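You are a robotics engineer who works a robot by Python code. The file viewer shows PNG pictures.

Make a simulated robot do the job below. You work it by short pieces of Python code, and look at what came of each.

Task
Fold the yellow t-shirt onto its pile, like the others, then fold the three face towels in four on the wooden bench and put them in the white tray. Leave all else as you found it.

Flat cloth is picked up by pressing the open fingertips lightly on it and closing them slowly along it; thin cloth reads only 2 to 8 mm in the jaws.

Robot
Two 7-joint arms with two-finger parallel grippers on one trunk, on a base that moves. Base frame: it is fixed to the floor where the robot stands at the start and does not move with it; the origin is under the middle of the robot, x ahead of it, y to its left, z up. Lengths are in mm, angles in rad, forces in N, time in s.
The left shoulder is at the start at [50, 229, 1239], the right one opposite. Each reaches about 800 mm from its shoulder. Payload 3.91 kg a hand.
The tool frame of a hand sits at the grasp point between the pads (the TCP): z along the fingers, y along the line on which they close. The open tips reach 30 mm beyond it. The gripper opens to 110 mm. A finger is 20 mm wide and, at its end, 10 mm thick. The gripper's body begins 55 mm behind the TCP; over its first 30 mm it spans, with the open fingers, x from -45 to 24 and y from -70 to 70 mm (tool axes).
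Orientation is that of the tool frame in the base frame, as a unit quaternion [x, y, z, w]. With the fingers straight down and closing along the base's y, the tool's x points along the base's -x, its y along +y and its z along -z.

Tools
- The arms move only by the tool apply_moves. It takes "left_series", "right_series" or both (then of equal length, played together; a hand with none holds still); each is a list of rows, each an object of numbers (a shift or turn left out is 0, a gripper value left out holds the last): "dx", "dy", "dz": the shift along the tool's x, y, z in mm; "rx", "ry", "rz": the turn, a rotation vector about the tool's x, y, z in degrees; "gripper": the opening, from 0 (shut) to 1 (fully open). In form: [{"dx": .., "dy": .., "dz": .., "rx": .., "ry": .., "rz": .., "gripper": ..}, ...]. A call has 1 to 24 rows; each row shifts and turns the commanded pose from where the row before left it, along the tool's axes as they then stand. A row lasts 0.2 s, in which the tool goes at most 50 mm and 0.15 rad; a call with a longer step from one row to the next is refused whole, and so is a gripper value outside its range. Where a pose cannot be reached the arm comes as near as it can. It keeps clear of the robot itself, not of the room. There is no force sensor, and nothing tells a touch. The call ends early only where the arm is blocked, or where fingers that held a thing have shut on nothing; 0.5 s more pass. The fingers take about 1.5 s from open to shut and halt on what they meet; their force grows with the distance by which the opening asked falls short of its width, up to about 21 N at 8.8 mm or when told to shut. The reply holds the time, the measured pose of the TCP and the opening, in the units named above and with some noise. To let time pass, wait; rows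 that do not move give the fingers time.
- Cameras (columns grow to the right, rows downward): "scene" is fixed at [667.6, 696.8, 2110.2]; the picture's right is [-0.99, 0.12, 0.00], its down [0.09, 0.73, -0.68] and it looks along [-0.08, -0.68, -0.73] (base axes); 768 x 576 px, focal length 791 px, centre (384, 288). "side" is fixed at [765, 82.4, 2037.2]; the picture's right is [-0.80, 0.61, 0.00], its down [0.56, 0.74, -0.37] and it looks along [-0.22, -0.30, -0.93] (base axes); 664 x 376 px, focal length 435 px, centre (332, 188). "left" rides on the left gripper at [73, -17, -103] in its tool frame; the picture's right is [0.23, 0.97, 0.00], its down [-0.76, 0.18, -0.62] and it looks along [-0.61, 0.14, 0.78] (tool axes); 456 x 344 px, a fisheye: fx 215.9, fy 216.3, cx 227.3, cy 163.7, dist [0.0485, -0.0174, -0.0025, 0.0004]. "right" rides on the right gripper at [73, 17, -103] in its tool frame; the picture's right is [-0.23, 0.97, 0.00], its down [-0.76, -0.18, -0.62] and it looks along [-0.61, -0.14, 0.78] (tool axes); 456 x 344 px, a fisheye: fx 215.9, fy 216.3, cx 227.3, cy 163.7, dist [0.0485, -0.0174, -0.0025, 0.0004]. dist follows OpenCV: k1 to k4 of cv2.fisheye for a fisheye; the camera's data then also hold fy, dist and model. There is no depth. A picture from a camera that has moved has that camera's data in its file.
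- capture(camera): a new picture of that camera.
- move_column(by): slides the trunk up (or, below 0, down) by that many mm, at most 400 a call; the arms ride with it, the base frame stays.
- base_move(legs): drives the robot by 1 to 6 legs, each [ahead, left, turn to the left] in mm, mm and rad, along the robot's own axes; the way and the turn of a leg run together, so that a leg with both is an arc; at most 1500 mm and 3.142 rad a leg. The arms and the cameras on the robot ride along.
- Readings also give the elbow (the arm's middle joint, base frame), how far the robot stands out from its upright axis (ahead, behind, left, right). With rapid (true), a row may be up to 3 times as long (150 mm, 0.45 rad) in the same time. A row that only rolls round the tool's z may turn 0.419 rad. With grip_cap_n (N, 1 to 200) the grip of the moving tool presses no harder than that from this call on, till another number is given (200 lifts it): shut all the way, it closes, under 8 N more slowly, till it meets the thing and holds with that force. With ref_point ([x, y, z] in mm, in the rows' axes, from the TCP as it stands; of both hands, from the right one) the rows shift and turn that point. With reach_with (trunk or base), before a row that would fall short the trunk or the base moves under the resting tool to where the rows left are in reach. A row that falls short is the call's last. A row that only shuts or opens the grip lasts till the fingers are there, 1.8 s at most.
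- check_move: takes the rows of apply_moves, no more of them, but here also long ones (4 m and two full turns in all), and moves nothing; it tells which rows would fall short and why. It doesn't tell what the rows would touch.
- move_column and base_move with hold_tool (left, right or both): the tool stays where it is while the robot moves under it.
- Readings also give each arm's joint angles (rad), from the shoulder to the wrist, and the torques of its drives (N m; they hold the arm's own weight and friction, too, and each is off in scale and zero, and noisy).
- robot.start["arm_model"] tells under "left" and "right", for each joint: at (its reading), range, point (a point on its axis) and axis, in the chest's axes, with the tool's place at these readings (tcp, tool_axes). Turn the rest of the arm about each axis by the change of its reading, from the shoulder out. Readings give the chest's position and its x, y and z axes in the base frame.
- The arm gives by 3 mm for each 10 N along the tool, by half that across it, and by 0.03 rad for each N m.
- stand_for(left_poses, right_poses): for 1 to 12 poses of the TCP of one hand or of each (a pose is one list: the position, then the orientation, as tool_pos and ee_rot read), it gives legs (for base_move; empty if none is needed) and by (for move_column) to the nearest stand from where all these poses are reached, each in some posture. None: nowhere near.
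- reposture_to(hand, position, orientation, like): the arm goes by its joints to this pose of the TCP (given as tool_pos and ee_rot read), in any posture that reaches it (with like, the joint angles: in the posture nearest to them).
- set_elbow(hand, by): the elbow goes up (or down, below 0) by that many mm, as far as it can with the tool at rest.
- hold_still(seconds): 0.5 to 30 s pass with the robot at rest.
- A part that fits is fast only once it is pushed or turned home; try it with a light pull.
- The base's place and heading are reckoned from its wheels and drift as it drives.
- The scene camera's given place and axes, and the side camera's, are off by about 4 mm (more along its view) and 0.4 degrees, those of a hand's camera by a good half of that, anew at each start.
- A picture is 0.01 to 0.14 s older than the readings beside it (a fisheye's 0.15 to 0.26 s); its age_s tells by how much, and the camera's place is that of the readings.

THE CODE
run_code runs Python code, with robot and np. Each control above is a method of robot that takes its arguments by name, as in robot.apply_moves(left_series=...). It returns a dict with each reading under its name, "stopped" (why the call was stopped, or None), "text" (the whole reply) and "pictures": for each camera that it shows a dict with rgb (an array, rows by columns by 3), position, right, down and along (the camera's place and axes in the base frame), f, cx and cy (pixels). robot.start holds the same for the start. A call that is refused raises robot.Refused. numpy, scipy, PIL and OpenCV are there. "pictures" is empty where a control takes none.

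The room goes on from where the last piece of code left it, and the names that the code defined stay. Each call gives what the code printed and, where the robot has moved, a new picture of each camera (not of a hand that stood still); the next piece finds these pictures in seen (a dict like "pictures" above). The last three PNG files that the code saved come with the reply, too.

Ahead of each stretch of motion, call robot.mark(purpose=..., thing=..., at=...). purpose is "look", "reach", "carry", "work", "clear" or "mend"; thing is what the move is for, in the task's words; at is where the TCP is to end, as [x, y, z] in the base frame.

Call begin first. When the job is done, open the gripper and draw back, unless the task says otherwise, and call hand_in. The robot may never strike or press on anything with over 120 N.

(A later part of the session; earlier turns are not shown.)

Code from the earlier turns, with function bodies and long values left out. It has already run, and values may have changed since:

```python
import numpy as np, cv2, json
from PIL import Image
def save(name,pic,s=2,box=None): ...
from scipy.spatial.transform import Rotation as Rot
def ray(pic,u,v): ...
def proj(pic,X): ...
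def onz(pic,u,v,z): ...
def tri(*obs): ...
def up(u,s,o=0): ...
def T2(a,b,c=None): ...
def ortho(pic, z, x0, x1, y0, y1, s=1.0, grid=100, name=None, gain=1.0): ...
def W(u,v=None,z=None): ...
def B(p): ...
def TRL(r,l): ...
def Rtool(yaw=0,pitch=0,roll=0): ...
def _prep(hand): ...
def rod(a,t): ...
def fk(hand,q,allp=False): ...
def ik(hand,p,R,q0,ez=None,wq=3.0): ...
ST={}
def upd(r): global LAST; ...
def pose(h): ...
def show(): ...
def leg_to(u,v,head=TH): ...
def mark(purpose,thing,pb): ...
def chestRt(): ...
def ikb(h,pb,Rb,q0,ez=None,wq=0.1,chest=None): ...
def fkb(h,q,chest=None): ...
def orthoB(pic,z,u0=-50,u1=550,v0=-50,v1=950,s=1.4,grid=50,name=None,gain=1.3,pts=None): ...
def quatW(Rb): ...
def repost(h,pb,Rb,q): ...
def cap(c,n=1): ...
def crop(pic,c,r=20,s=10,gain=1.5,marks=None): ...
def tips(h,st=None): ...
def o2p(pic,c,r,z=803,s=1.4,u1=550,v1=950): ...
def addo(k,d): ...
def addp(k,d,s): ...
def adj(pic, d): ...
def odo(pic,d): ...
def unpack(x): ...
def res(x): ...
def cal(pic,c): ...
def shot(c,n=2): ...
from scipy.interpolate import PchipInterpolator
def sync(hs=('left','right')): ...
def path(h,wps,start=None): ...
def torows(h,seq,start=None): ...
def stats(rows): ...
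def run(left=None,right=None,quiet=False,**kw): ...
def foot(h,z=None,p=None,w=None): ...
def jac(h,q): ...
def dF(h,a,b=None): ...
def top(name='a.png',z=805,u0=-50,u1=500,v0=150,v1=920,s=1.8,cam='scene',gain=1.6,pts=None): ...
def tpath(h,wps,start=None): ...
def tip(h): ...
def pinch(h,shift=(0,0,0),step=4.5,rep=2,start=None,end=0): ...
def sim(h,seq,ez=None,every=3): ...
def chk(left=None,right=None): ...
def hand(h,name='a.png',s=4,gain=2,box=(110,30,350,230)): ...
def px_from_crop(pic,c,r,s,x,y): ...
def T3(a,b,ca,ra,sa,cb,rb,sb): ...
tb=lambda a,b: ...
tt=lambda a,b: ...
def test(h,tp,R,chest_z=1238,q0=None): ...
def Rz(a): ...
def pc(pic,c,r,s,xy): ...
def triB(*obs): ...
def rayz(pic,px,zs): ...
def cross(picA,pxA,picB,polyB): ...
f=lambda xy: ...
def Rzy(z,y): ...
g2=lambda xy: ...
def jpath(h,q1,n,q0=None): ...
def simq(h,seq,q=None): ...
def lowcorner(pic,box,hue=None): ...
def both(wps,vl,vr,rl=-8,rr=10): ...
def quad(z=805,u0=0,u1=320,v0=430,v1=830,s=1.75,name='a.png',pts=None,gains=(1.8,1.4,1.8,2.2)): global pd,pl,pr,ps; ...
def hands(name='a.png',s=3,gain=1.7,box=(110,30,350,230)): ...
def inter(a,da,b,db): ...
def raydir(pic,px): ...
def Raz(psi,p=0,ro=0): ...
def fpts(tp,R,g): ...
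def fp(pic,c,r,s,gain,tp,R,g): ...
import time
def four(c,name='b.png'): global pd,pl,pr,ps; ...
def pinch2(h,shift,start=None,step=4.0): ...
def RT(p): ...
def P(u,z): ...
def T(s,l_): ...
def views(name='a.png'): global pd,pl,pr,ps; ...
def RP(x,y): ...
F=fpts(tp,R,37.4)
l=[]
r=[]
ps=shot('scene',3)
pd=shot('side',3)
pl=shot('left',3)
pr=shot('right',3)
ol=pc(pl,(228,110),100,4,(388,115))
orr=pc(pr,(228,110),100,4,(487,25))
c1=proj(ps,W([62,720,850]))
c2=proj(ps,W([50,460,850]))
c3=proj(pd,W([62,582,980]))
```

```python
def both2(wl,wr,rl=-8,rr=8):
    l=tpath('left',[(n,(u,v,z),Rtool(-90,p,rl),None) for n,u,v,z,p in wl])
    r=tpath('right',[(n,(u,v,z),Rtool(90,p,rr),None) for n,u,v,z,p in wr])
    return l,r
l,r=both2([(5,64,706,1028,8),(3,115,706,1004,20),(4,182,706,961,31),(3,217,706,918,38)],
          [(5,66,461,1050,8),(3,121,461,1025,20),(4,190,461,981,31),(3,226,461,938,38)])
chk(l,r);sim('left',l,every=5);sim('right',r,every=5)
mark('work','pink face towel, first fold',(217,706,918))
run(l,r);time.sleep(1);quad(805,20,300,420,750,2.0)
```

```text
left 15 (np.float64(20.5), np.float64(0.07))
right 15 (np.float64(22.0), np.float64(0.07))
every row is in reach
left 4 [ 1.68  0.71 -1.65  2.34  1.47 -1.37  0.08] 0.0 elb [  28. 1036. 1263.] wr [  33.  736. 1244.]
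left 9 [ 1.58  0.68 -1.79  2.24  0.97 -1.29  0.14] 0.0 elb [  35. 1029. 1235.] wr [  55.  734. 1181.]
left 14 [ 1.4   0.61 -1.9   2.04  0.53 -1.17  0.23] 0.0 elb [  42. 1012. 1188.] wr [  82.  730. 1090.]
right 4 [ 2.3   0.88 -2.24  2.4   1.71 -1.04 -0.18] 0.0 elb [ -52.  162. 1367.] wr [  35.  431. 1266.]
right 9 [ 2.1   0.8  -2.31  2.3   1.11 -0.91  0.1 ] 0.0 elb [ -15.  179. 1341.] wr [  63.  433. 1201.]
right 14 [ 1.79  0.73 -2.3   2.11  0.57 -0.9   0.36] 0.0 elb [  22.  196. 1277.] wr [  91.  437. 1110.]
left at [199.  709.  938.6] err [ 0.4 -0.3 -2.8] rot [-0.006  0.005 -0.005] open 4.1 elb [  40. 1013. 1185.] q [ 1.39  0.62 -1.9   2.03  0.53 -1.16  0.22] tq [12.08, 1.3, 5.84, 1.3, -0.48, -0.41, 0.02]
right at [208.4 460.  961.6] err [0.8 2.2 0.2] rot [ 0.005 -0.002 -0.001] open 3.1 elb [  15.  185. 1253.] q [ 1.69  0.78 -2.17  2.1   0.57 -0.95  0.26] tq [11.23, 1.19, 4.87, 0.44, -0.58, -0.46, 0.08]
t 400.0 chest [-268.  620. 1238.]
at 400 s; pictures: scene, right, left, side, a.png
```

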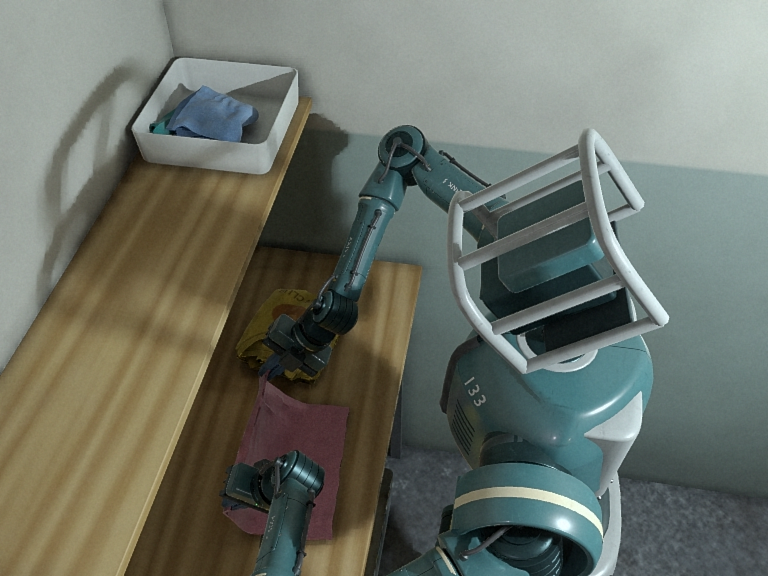

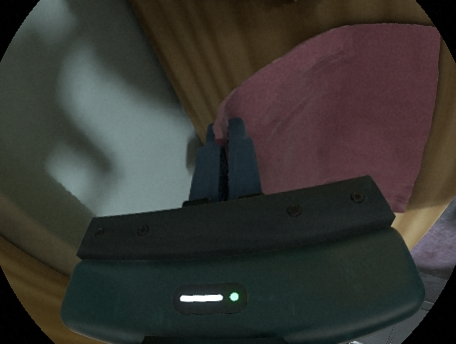

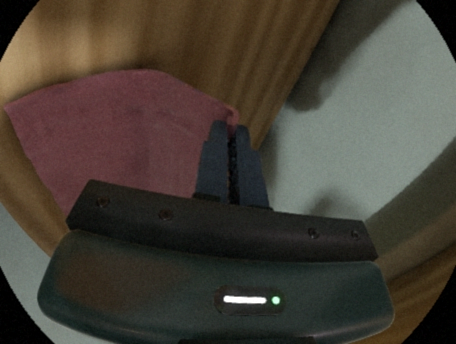

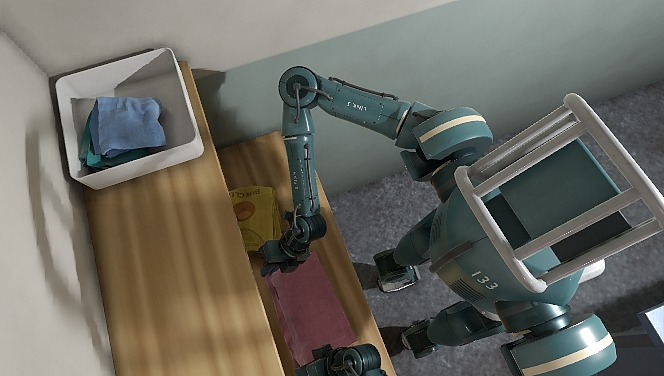

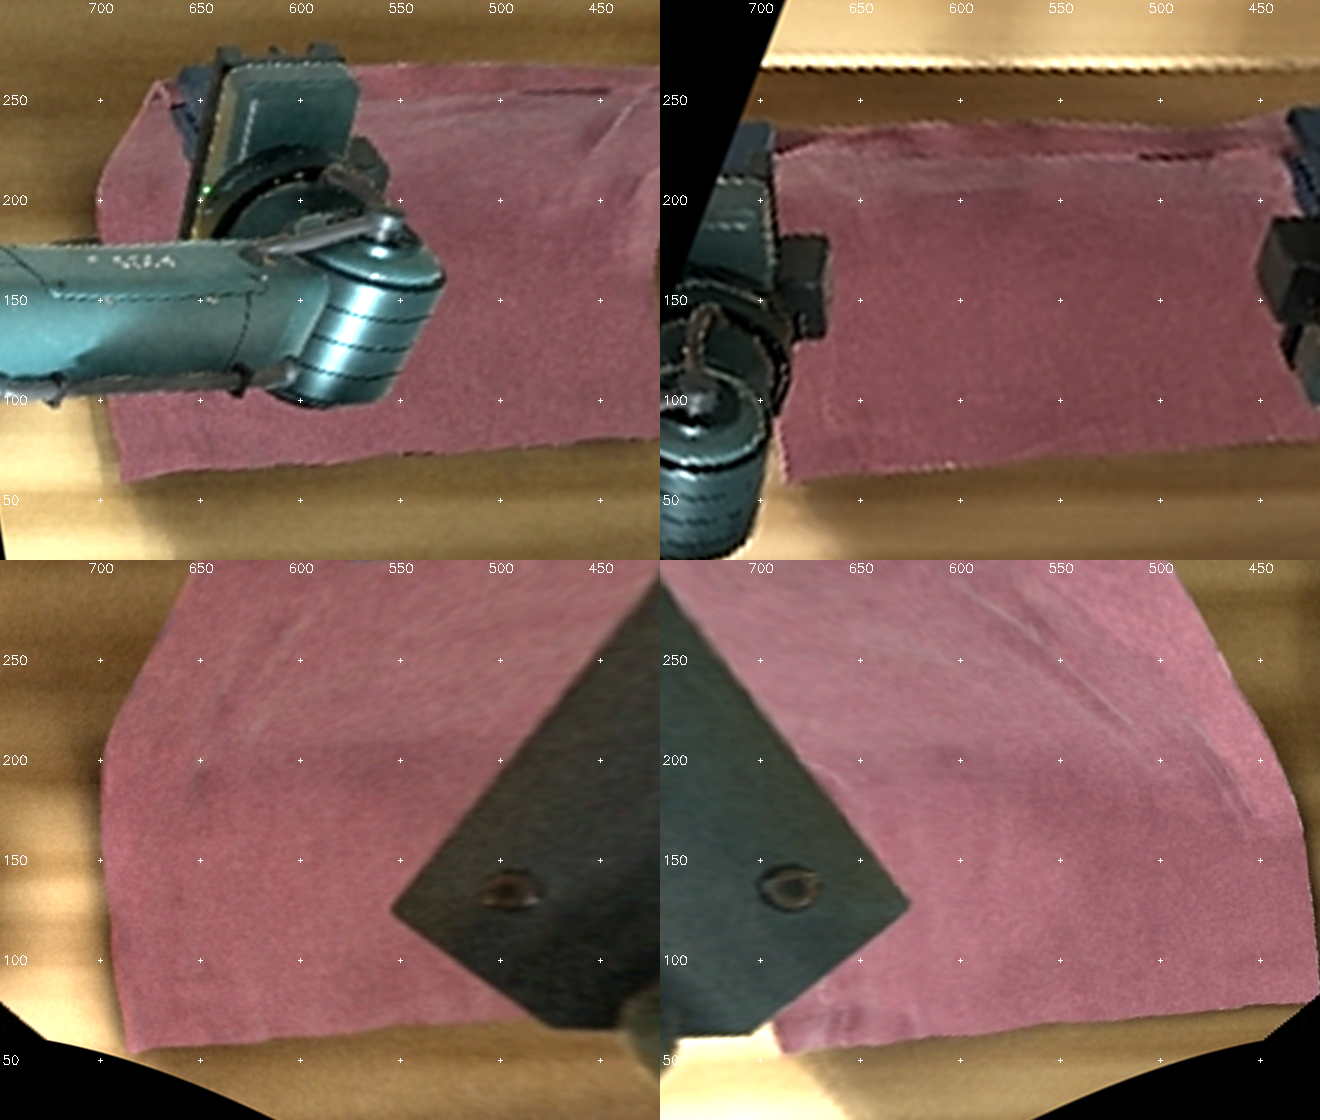

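```python
quad(805,20,300,380,750,2.0,name='b.png')
pl=shot('left',4);pr=shot('right',4);ps=shot('scene',4);pd=shot('side',4)
Image.fromarray(np.vstack([np.hstack([crop(pl,(228,130),40,10,2.6),crop(pr,(228,130),40,10,3.0)]),np.hstack([crop(ps,proj(ps,W(tip('left'))),40,10,2.2),crop(ps,proj(ps,W(tip('right'))),40,10,2.2)])])).save('a.png')
print(ST['left_opening'],tip('left'),tip('right'))
```

```text
4.1 [217.3 705.4 915.1] [226.9 463.3 938.2]
at 400 s; pictures: b.png, a.png
```

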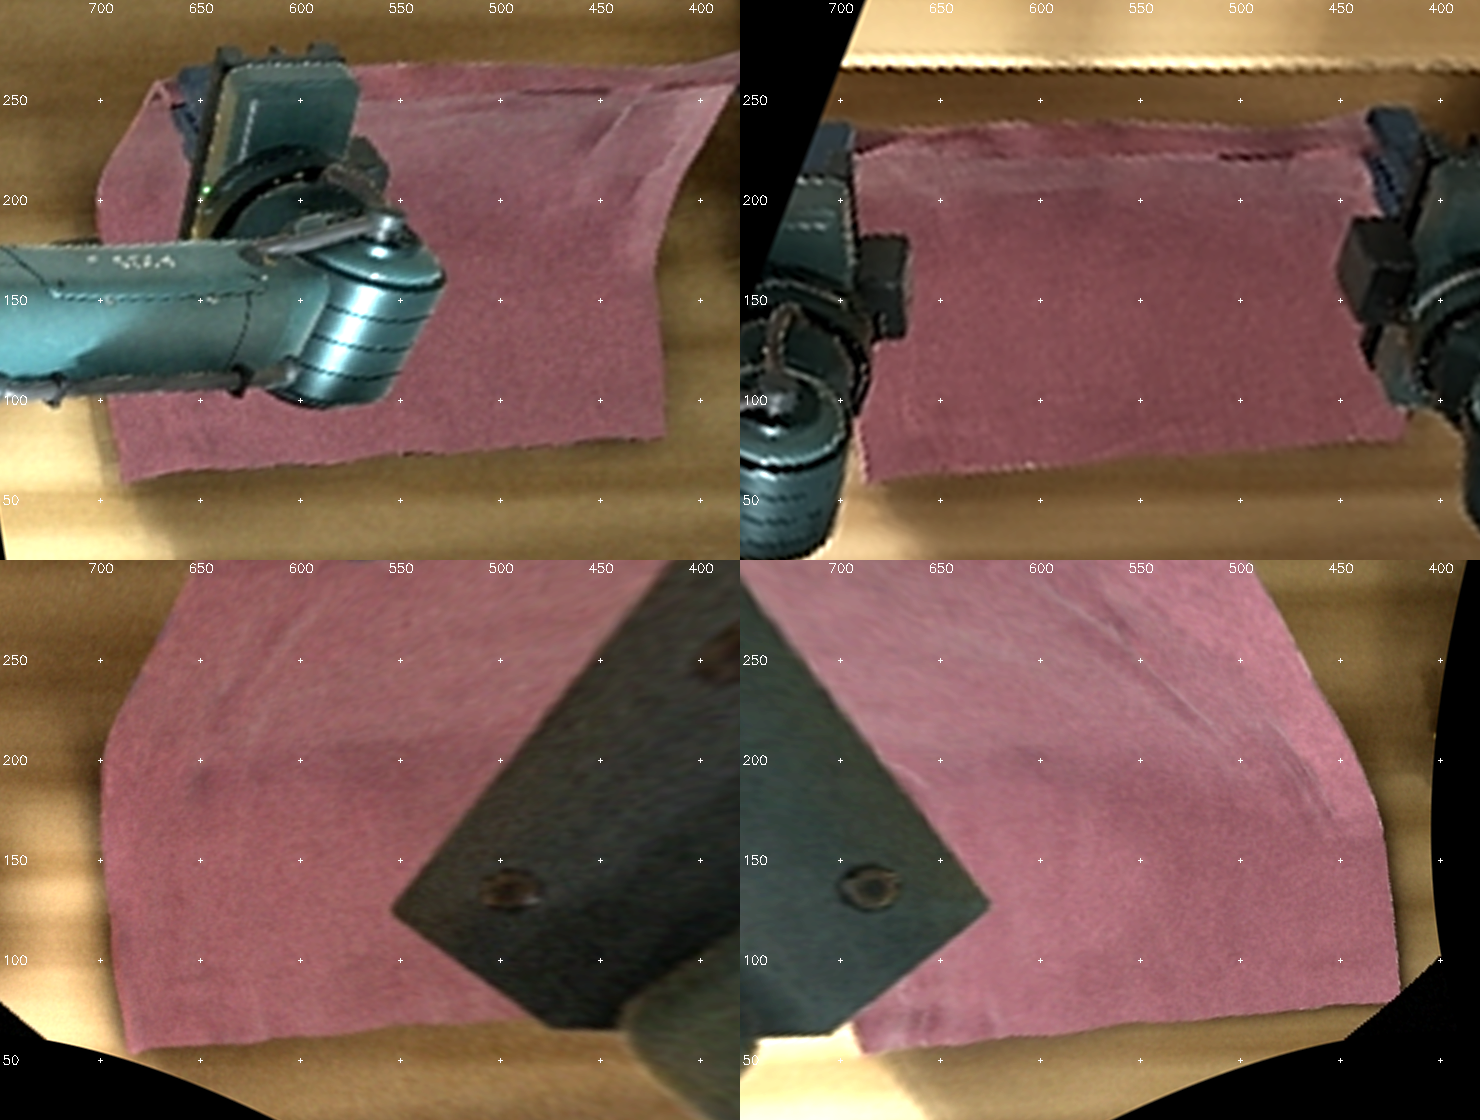

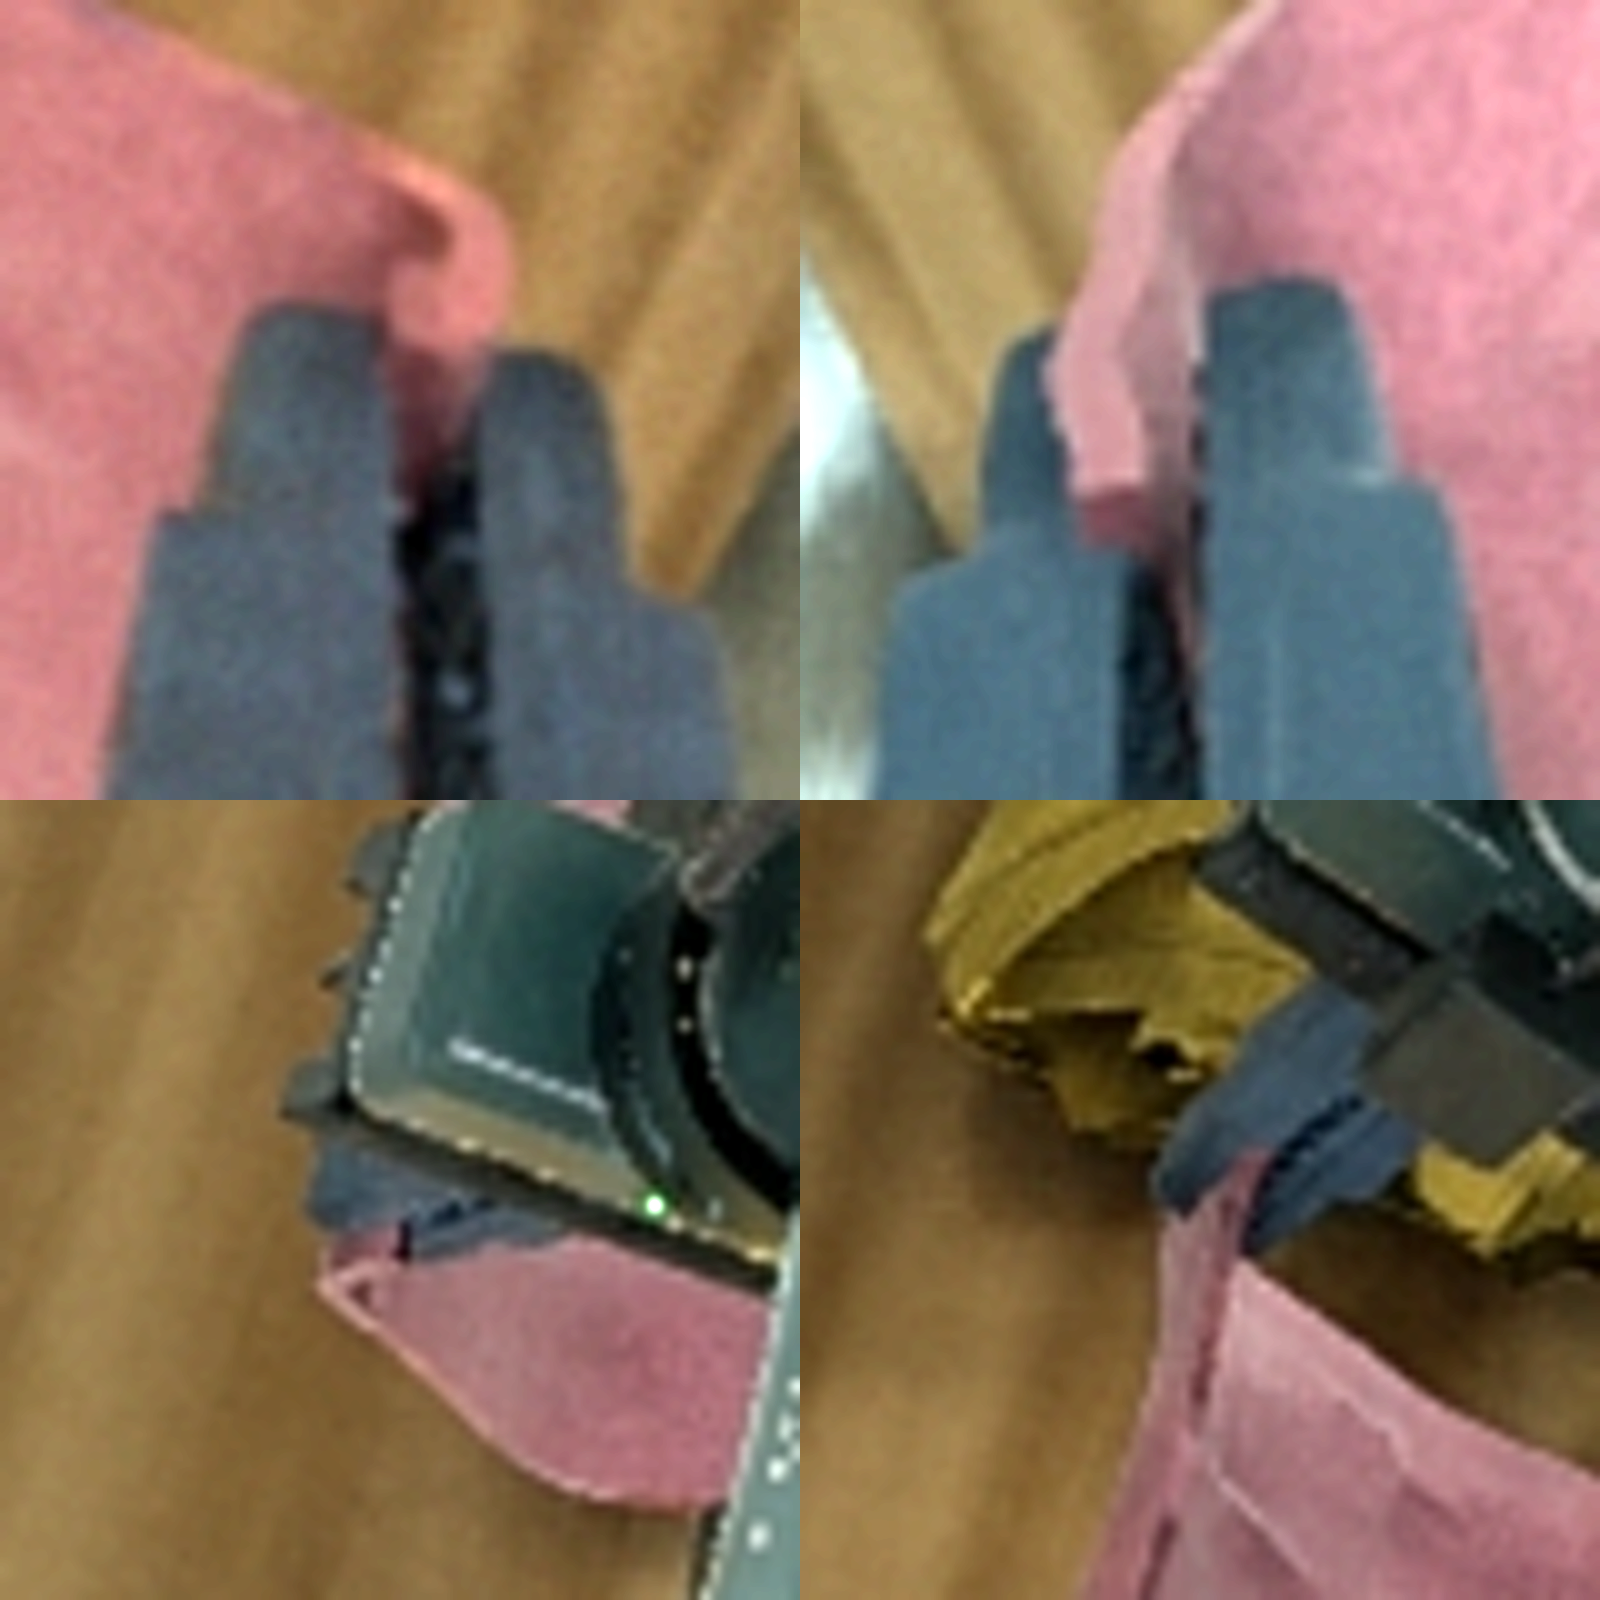

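```python
def pmask(pic,s=4):
    im=cv2.resize(pic['rgb'],None,fx=s,fy=s,interpolation=cv2.INTER_CUBIC).astype(float)
    im=cv2.GaussianBlur(im,(0,0),2)
    r,g,b=im[...,0],im[...,1],im[...,2]
    m=((b-g)/(r+10)>-0.06)&((r-g)/(r+10)>0.15)
    m=cv2.morphologyEx(m.astype(np.uint8),cv2.MORPH_OPEN,np.ones((5,5),np.uint8))
    n,lab,st,_=cv2.connectedComponentsWithStats(m);k=1+np.argmax(st[1:,4]);return lab==k
Ms,Ml,Mr=pmask(ps),pmask(pl),pmask(pr)
def inM(M,pic,X,s=4):
    x,y=(proj(pic,X)+.5)*s-.5
    return 0<=x<M.shape[1]-1 and 0<=y<M.shape[0]-1 and M[int(round(y)),int(round(x))]
def topedge(M,xs,s=4):
    out=[]
    for x in xs:
        ys=np.nonzero(M[:,int(x*s)])[0]
        if len(ys): out.append((x,(ys.min()+.5)/s-.5))
    return out
def vis(M,pic,box):
    im=cv2.resize(pic['rgb'],None,fx=4,fy=4,interpolation=cv2.INTER_CUBIC);im=np.clip(im*2.0,0,255).astype(np.uint8)
    cs,_=cv2.findContours(M.astype(np.uint8),cv2.RETR_LIST,cv2.CHAIN_APPROX_NONE);cv2.drawContours(im,cs,-1,(0,255,0),1)
    return im[box[1]*4:box[3]*4,box[0]*4:box[2]*4]
Image.fromarray(np.vstack([np.hstack([vis(Ml,pl,(0,0,250,200)),vis(Mr,pr,(206,0,456,200))]),np.hstack([vis(Ms,ps,(170,360,420,560))]*2)])).save('a.png')
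```

```text
at 400 s; pictures: a.png
```

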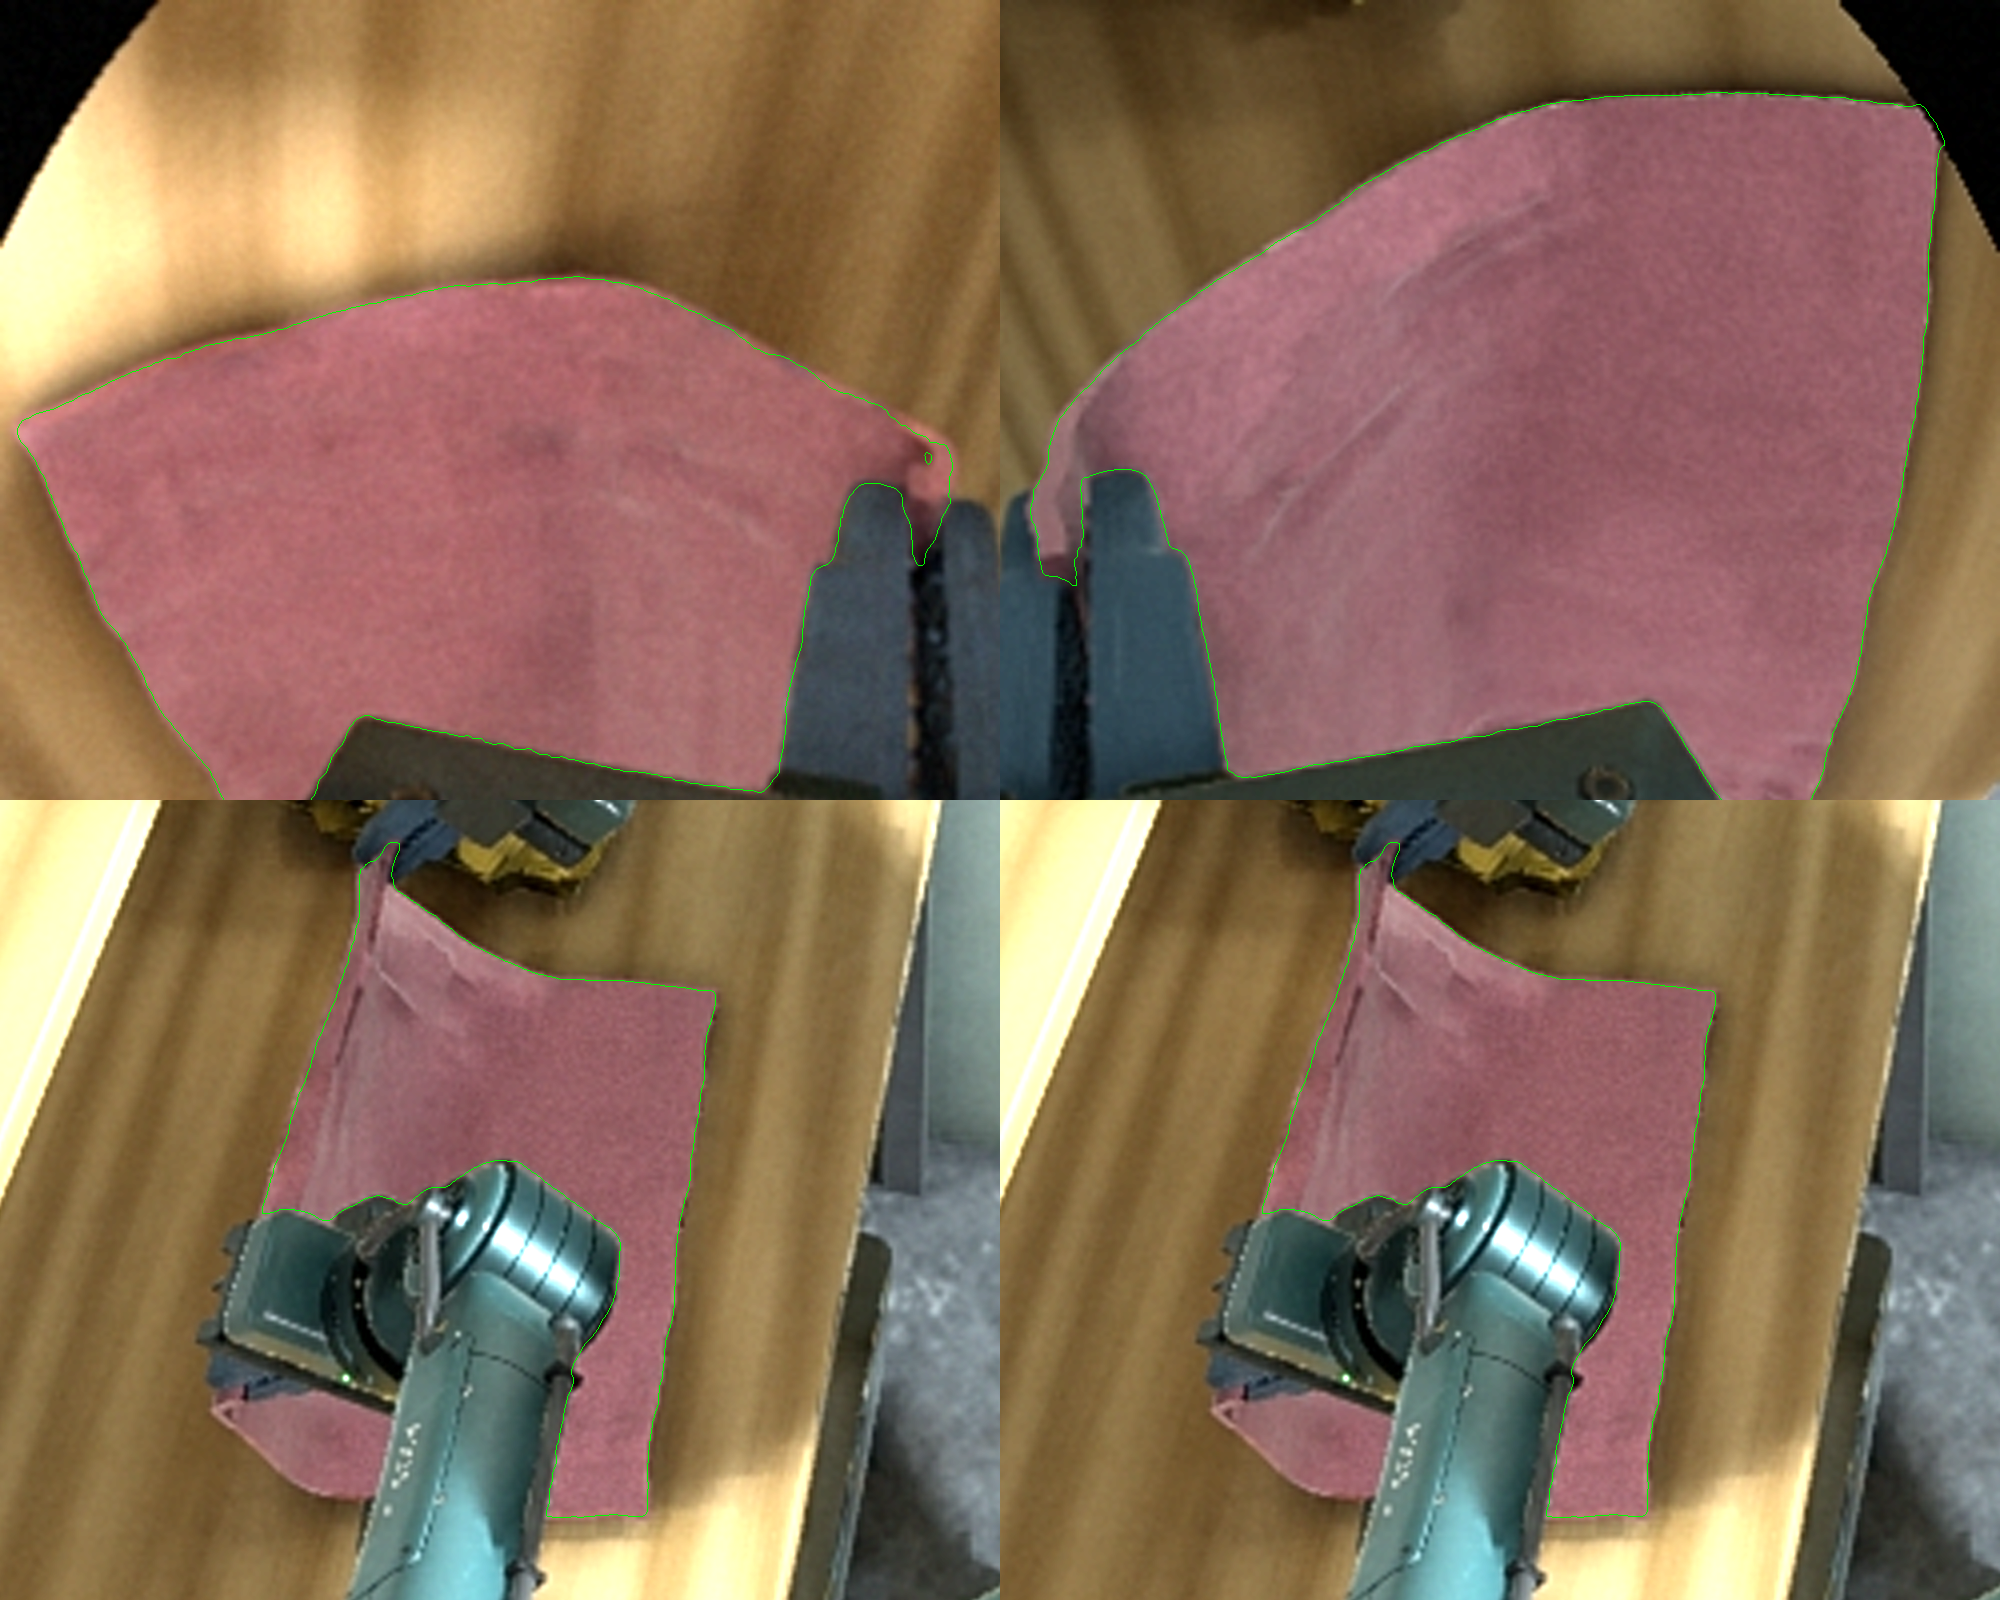

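```python
def botedge(M,xs,s=4):
    out=[]
    for x in xs:
        ys=np.nonzero(M[:,int(x*s)])[0]
        if len(ys): out.append((x,(ys.max()+.5)/s-.5))
    return out
def recon(picA,ptsA,picB,ptsB):
    ptsB=np.array(ptsB);out=[]
    for a in ptsA:
        best=None
        for z in np.arange(798,960,1.):
            X=onz(picA,*a,z);d=np.min(np.linalg.norm(ptsB-proj(picB,X),axis=1))
            if best is None or d<best[0]: best=(d,B(X))
        out.append(np.r_[best[1],best[0]])
    return np.array(out)
A=recon(pr,topedge(Mr,np.r_[222,228,np.arange(236,436,14),434]),ps,topedge(Ms,np.arange(269,348,.25)))
print(A.round(1));print('len',np.linalg.norm(np.diff(A[:,:3],axis=0),axis=1).sum())
Bq=recon(pl,topedge(Ml,np.r_[236,228,np.arange(216,5,-14),6]),ps,botedge(Ms,np.r_[np.arange(223,260,.25),np.arange(308,331,.25)]))
print(Bq.round(1))
```

```text
[[224.5 443.1 931.    1.5]
 [222.2 441.  926.    0.4]
 [220.2 439.3 918.    2.3]
 [225.9 444.8 892.    0.9]
 [218.9 442.3 880.    0.2]
 [211.4 439.7 868.    0.1]
 [204.2 437.3 854.    0.1]
 [196.3 434.3 839.    0.1]
 [186.2 431.5 828.    0.2]
 [175.4 428.9 818.    0.2]
 [163.6 427.2 811.    0.2]
 [151.  425.6 809.    0.1]
 [138.3 424.6 809.    0.1]
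 [125.8 422.6 809.    0.1]
 [113.2 421.8 808.    0. ]
 [100.3 420.6 807.    0.1]
 [ 87.1 420.1 806.    0.2]
 [ 85.3 419.7 806.    0.1]]
len 226.08462874079302
[[267.1 685.8 874.   45.4]
 [272.3 677.4 857.   45.1]
 [281.9 665.5 824.   46.8]
 [278.1 660.4 798.   48.2]
 [150.2 767.4 959.   50.6]
 [145.9 769.9 959.   48.2]
 [142.1 771.6 959.   46. ]
 [138.8 772.5 959.   44. ]
 [135.8 772.5 959.   42.1]
 [169.6 695.7 798.   39.5]
 [155.6 695.1 798.   31.5]
 [141.7 693.8 798.   23.6]
 [127.9 691.7 798.   15.7]
 [114.1 690.  798.    7.8]
 [100.5 691.  801.    1.5]
 [ 89.3 697.3 817.    0.8]
 [ 74.2 692.1 812.    0.5]
 [ 68.4 704.1 838.    0.1]
 [ 68.4 704.1 838.    0.1]]
at 400 s; pictures: none, as the robot has not moved
```

```python
pts=np.array([(210,1410),(240,1439),(265,1464),(290,1485),(320,1496),(360,1500)],float)
pts=np.c_[170+(pts[:,0]+.5)/4-.5,360+(pts[:,1]-800+.5)/4-.5]
xs=np.arange(pts[0,0],pts[-1,0],.2);E=np.c_[xs,PchipInterpolator(pts[:,0],pts[:,1])(xs)]
Bq=recon(pl,topedge(Ml,np.r_[236,228,np.arange(216,115,-12)]),ps,E)
print(Bq.round(1),np.linalg.norm(np.diff(Bq[:,:3],axis=0),axis=1).sum())
print(triB((pl,4.5,107),(ps,331.5,538.5)),triB((pr,206+921/4,104/4),(ps,170+715/4,360+191/4)))
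```

```text
[[228.3 714.5 908.    2.8]
 [231.7 708.7 896.    3. ]
 [239.6 699.3 871.    1.7]
 [249.  685.7 840.    1.3]
 [261.3 667.4 798.    0.9]
 [150.  766.8 955.    0.1]
 [155.8 758.8 936.    0. ]
 [164.8 745.1 904.    0. ]
 [171.  729.8 869.    0. ]
 [182.2 698.4 804.    1.9]
 [167.3 704.4 816.    8.1]] 530.0727477805125
(array([ 58.1, 690.8, 814.5]), [1.3, 1.3]) (array([ 82.3, 419.3, 804.2]), [0.5, 0.5])
at 400 s; pictures: none, as the robot has not moved
```

```python
Lc=np.array([58,689.]);Rc=np.array([82,419.5]);e=(Lc-Rc)/np.linalg.norm(Lc-Rc);nn=np.array([e[1],-e[0]])
RZ=lambda a:Rot.from_euler('z',a,degrees=True).as_matrix()
def TL(s,t,z): return np.r_[Lc+s*nn-t*e,z]
def TR(s,t,z): return np.r_[Rc+s*nn+t*e,z]
l=tpath('left',[(3,TL(128,10,897),RZ(3)@Rtool(-90,42,-8),None),(3,TL(78,14,861),RZ(5)@Rtool(-90,47,-8),None),(4,TL(28,14,827),RZ(5)@Rtool(-90,50,-8),None)])
r=tpath('right',[(3,TR(125,20,906),RZ(3)@Rtool(90,42,8),None),(3,TR(78,14,862),RZ(5)@Rtool(90,47,8),None),(4,TR(30,14,825),RZ(5)@Rtool(90,50,8),None)])
print([round(np.linalg.norm((a[0]+30*a[1][:,2])-(b[0]+30*b[1][:,2])),1) for a,b in zip(l,r)])
chk(l,r);sim('left',l,every=5);sim('right',r,every=5)
mark('work','pink face towel, first fold',TL(28,14,827))
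run(l,r);time.sleep(.5);quad(808,20,260,380,750,2.0)
```

```text
[np.float64(243.3), np.float64(241.5), np.float64(240.8), np.float64(241.2), np.float64(242.0), np.float64(242.6), np.float64(242.6), np.float64(242.7), np.float64(242.7), np.float64(242.6)]
left 10 (np.float64(23.2), np.float64(0.033))
right 10 (np.float64(24.5), np.float64(0.03))
every row is in reach
left 4 [ 1.19  0.47 -1.99  2.1   0.16 -1.48  0.52] 0.0 elb [  43.  974. 1125.] wr [  -4.  694. 1026.]
left 9 [ 1.    0.37 -2.13  2.07 -0.1  -1.68  0.67] 0.0 elb [  24.  944. 1069.] wr [-82. 683. 967.]
right 4 [ 1.42  0.89 -2.24  2.18  0.02 -1.01  0.45] 0.0 elb [ -13.  161. 1194.] wr [  20.  410. 1029.]
right 9 [ 1.15  0.89 -2.3   2.18 -0.39 -1.17  0.61] 0.0 elb [ -33.  160. 1142.] wr [-56. 402. 965.]
left at [ 64.8 678.1 843.5] err [ 0.8 -0.1 -2.6] rot [-0.002  0.007 -0.001] open 4.1 elb [  25.  944. 1070.] q [ 1.    0.36 -2.13  2.06 -0.09 -1.66  0.67] tq [9.02, -0.28, 4.32, 3.7, -0.59, -0.3, -0.01]
right at [ 88.9 433.7 843.9] err [ 1.   2.3 -0.2] rot [0.006 0.002 0.001] open 3.1 elb [ -49.  152. 1131.] q [ 1.06  0.93 -2.17  2.17 -0.39 -1.14  0.54] tq [7.81, 3.27, 2.81, 3.82, -0.54, -0.22, -0.04]
t 402.8 chest [-268.  620. 1239.]
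at 403 s; pictures: scene, right, left, side, a.png
```

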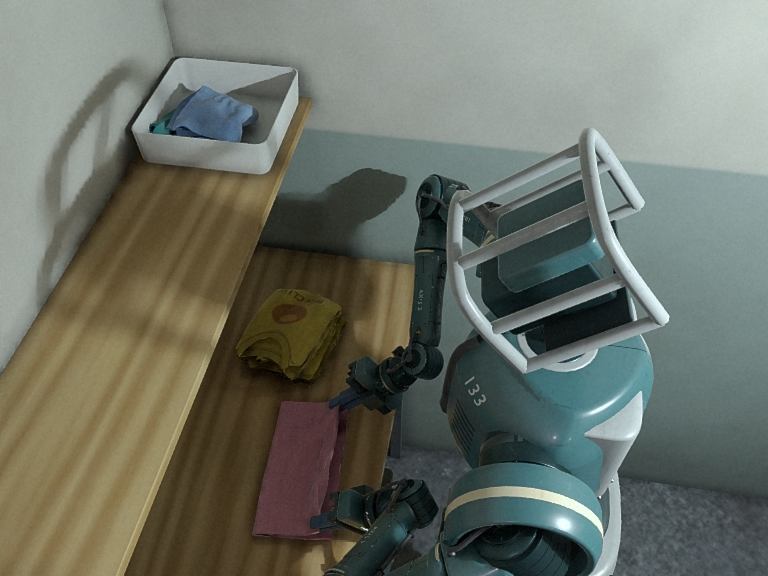

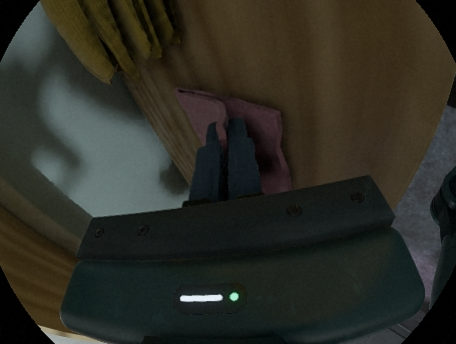

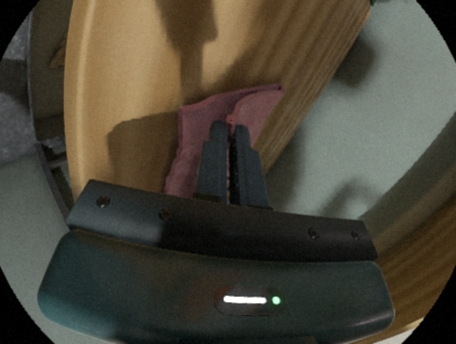

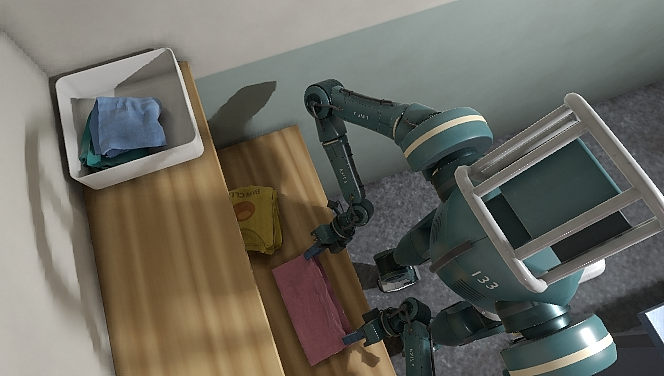

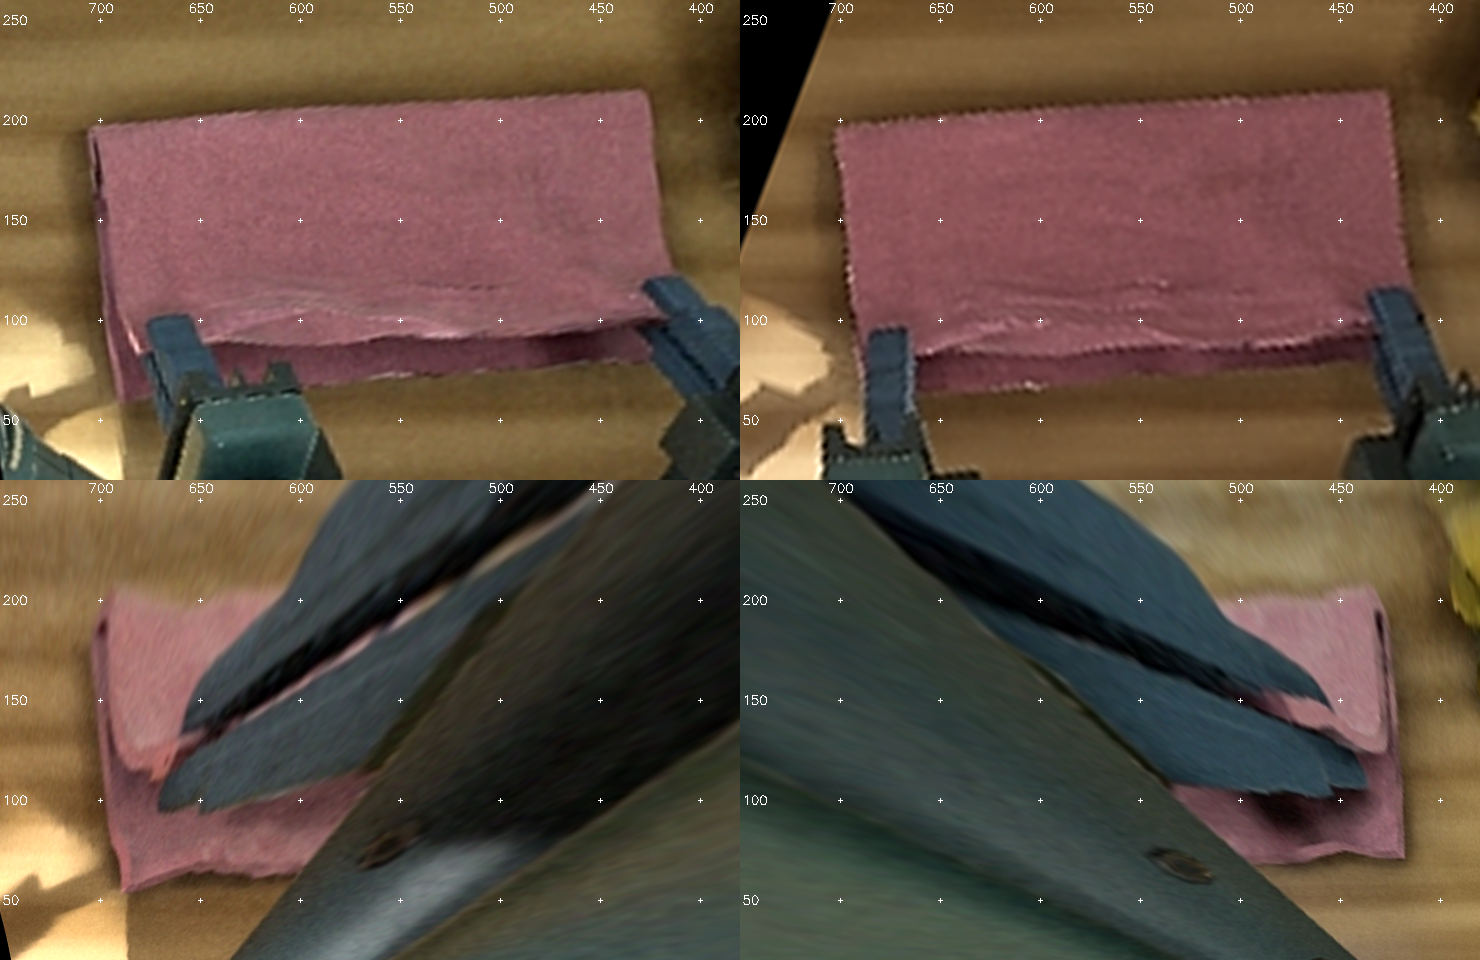

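```python
RL=lambda p:RZ(5)@Rtool(-90,p,-8);RR=lambda p:RZ(5)@Rtool(90,p,8)
l=tpath('left',[(2,TL(20,13,824),RL(50),None)]);r=tpath('right',[(2,TR(24,14,822),RR(50),None)])
l2=tpath('left',[(4,TL(19,13,830),RL(50),24),(4,TL(-12,13,838),RL(45),24),(3,TL(-14,13,885),RL(32),30)],start=l[-1])
r2=tpath('right',[(4,TR(23,14,828),RR(50),24),(4,TR(-12,14,836),RR(46),24),(3,TR(-14,5,880),RR(34),30)],start=r[-1])
chk(l+l2,r+r2);sim('left',l+l2,every=3);sim('right',r+r2,every=3)
mark('work','pink face towel, first fold',TL(20,13,824))
run(l,r,quiet=True)
mark('clear','pink face towel',TL(-14,13,885))
run(l2,r2);time.sleep(.5);quad(808,20,260,380,750,2.0)
```

```text
left 13 (np.float64(22.3), np.float64(0.076))
right 13 (np.float64(21.2), np.float64(0.07))
every row is in reach
left 2 [ 0.99  0.36 -2.14  2.08 -0.11 -1.69  0.68] 0.0 elb [  23.  942. 1067.] wr [-91. 683. 965.]
left 5 [ 0.99  0.36 -2.14  2.09 -0.11 -1.71  0.68] 0.0 elb [  24.  942. 1068.] wr [-92. 683. 970.]
left 8 [ 0.98  0.36 -2.13  2.16 -0.07 -1.74  0.67] 0.0 elb [  22.  943. 1065.] wr [-108.  683.  986.]
left 11 [ 1.06  0.43 -2.01  2.29  0.18 -1.68  0.59] 0.0 elb [  30.  961. 1089.] wr [ -87.  688. 1040.]
left 12 [ 1.1   0.46 -1.93  2.35  0.33 -1.67  0.54] 0.0 elb [  35.  969. 1104.] wr [ -73.  691. 1070.]
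right 2 [ 1.04  0.94 -2.18  2.18 -0.41 -1.15  0.54] 0.0 elb [ -53.  151. 1130.] wr [-62. 401. 963.]
right 5 [ 1.05  0.94 -2.19  2.2  -0.41 -1.16  0.53] 0.0 elb [ -54.  149. 1132.] wr [-63. 401. 968.]
right 8 [ 1.05  0.98 -2.21  2.29 -0.39 -1.19  0.5 ] 0.0 elb [ -63.  142. 1136.] wr [-84. 399. 982.]
right 11 [ 1.22  1.08 -2.22  2.41 -0.08 -1.09  0.34] 0.0 elb [ -70.  126. 1173.] wr [ -65.  391. 1032.]
right 12 [ 1.34  1.12 -2.21  2.46  0.12 -1.06  0.23] 0.0 elb [ -76.  118. 1193.] wr [ -53.  387. 1061.]
left at [ 30.  676.7 908.3] err [ 0.9 -0.2 -1.9] rot [ 0.     0.004 -0.002] open 30.0 elb [  34.  970. 1104.] q [ 1.1   0.46 -1.92  2.34  0.33 -1.65  0.53] tq [8.09, -0.83, 4.14, 3.2, -0.59, -0.17, 0.09]
right at [ 52.5 420.1 904.4] err [ 1.3  1.8 -0.2] rot [ 0.005 -0.006  0.001] open 28.3 elb [ -83.  116. 1183.] q [ 1.25  1.14 -2.12  2.45  0.12 -1.06  0.19] tq [5.94, 1.79, 3.03, 3.5, -0.53, -0.01, 0.08]
t 406.4 chest [-268.  619. 1239.]
at 406 s; pictures: scene, right, left, side, a.png
```

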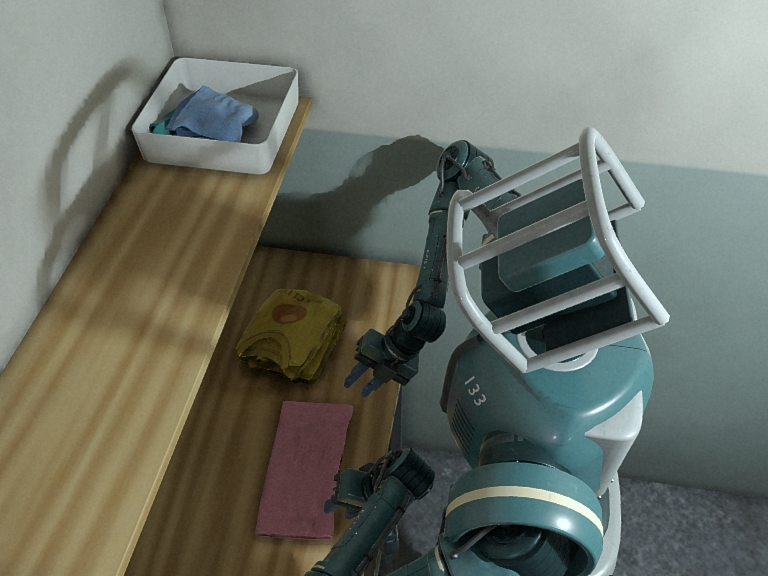

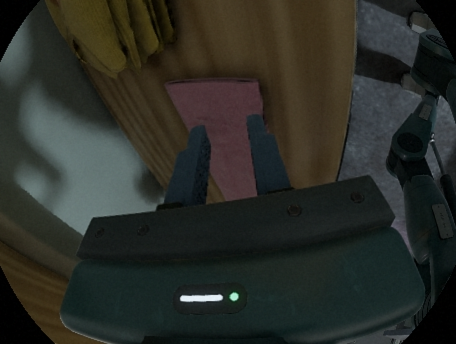

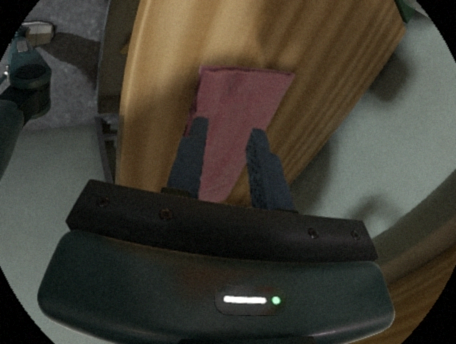

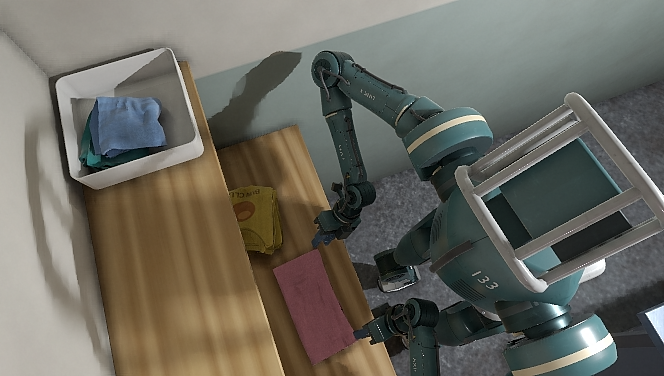

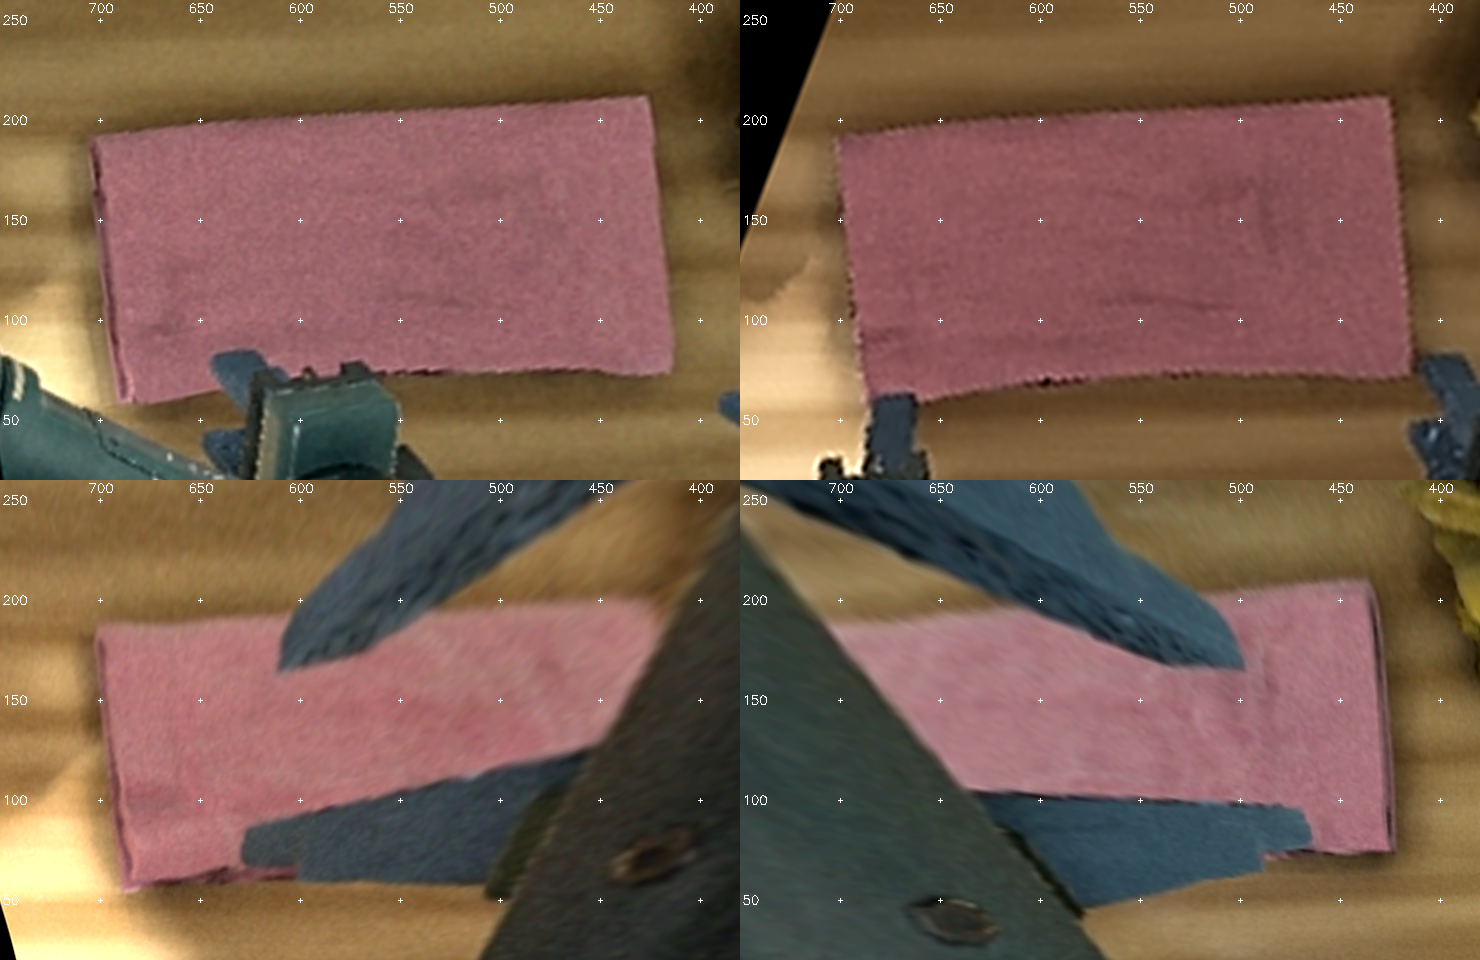

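```python
E0=np.array([142.5,421.5]);E1=np.array([125,696.]);e=(E1-E0)/np.linalg.norm(E1-E0);nn=np.array([e[1],-e[0]])
def S(t,z,s=0): return np.r_[E0+t*e+s*nn,z]
RS=lambda p,ro:RZ(4)@Rtool(0,p,ro)
l=tpath('left',[(6,(92,580,895),Rtool(-45,24,-3),36),(7,S(22,850),RS(14,5),38),(3,S(15,822),RS(14,5),38)])
r=tpath('right',[(4,(78,365,897),Rtool(115,24,8),36),(6,(98,272,912),Rtool(135,8,2),46)])
chk(l,r);sim('left',l,every=4);sim('right',r,every=3)
mark('reach','pink face towel, end for the second fold',S(15,801))
run(l,r);time.sleep(.3)
F=fpts(S(15,801),RS(14,5),38)
quad(808,40,240,370,570,3.5,pts=[x[:2] for x in F])
```

```text
left 16 (np.float64(28.0), np.float64(0.12))
right 10 (np.float64(16.2), np.float64(0.099))
left hand would fall short: row 14, 15, 16 (row 14: the arm would meet the robot's body; short by 9.0 mm and 0.0 rad; the last pose is in reach with the trunk moved by -100.0 mm; with reach_with the robot looks for a place from which the rows are in reach)
Traceback (most recent call last):
  File "code189", line 6, in <module>
    chk(l,r);sim('left',l,every=4);sim('right',r,every=3)
    ~~~^^^^^
  File "code37", line 10, in chk
    if not t.startswith('every row'): raise RuntimeError('not in reach')
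                                      ^^^^^^^^^^^^^^^^^^^^^^^^^^^^^^^^^^
RuntimeError: not in reach
at 406 s; pictures: scene, side
```

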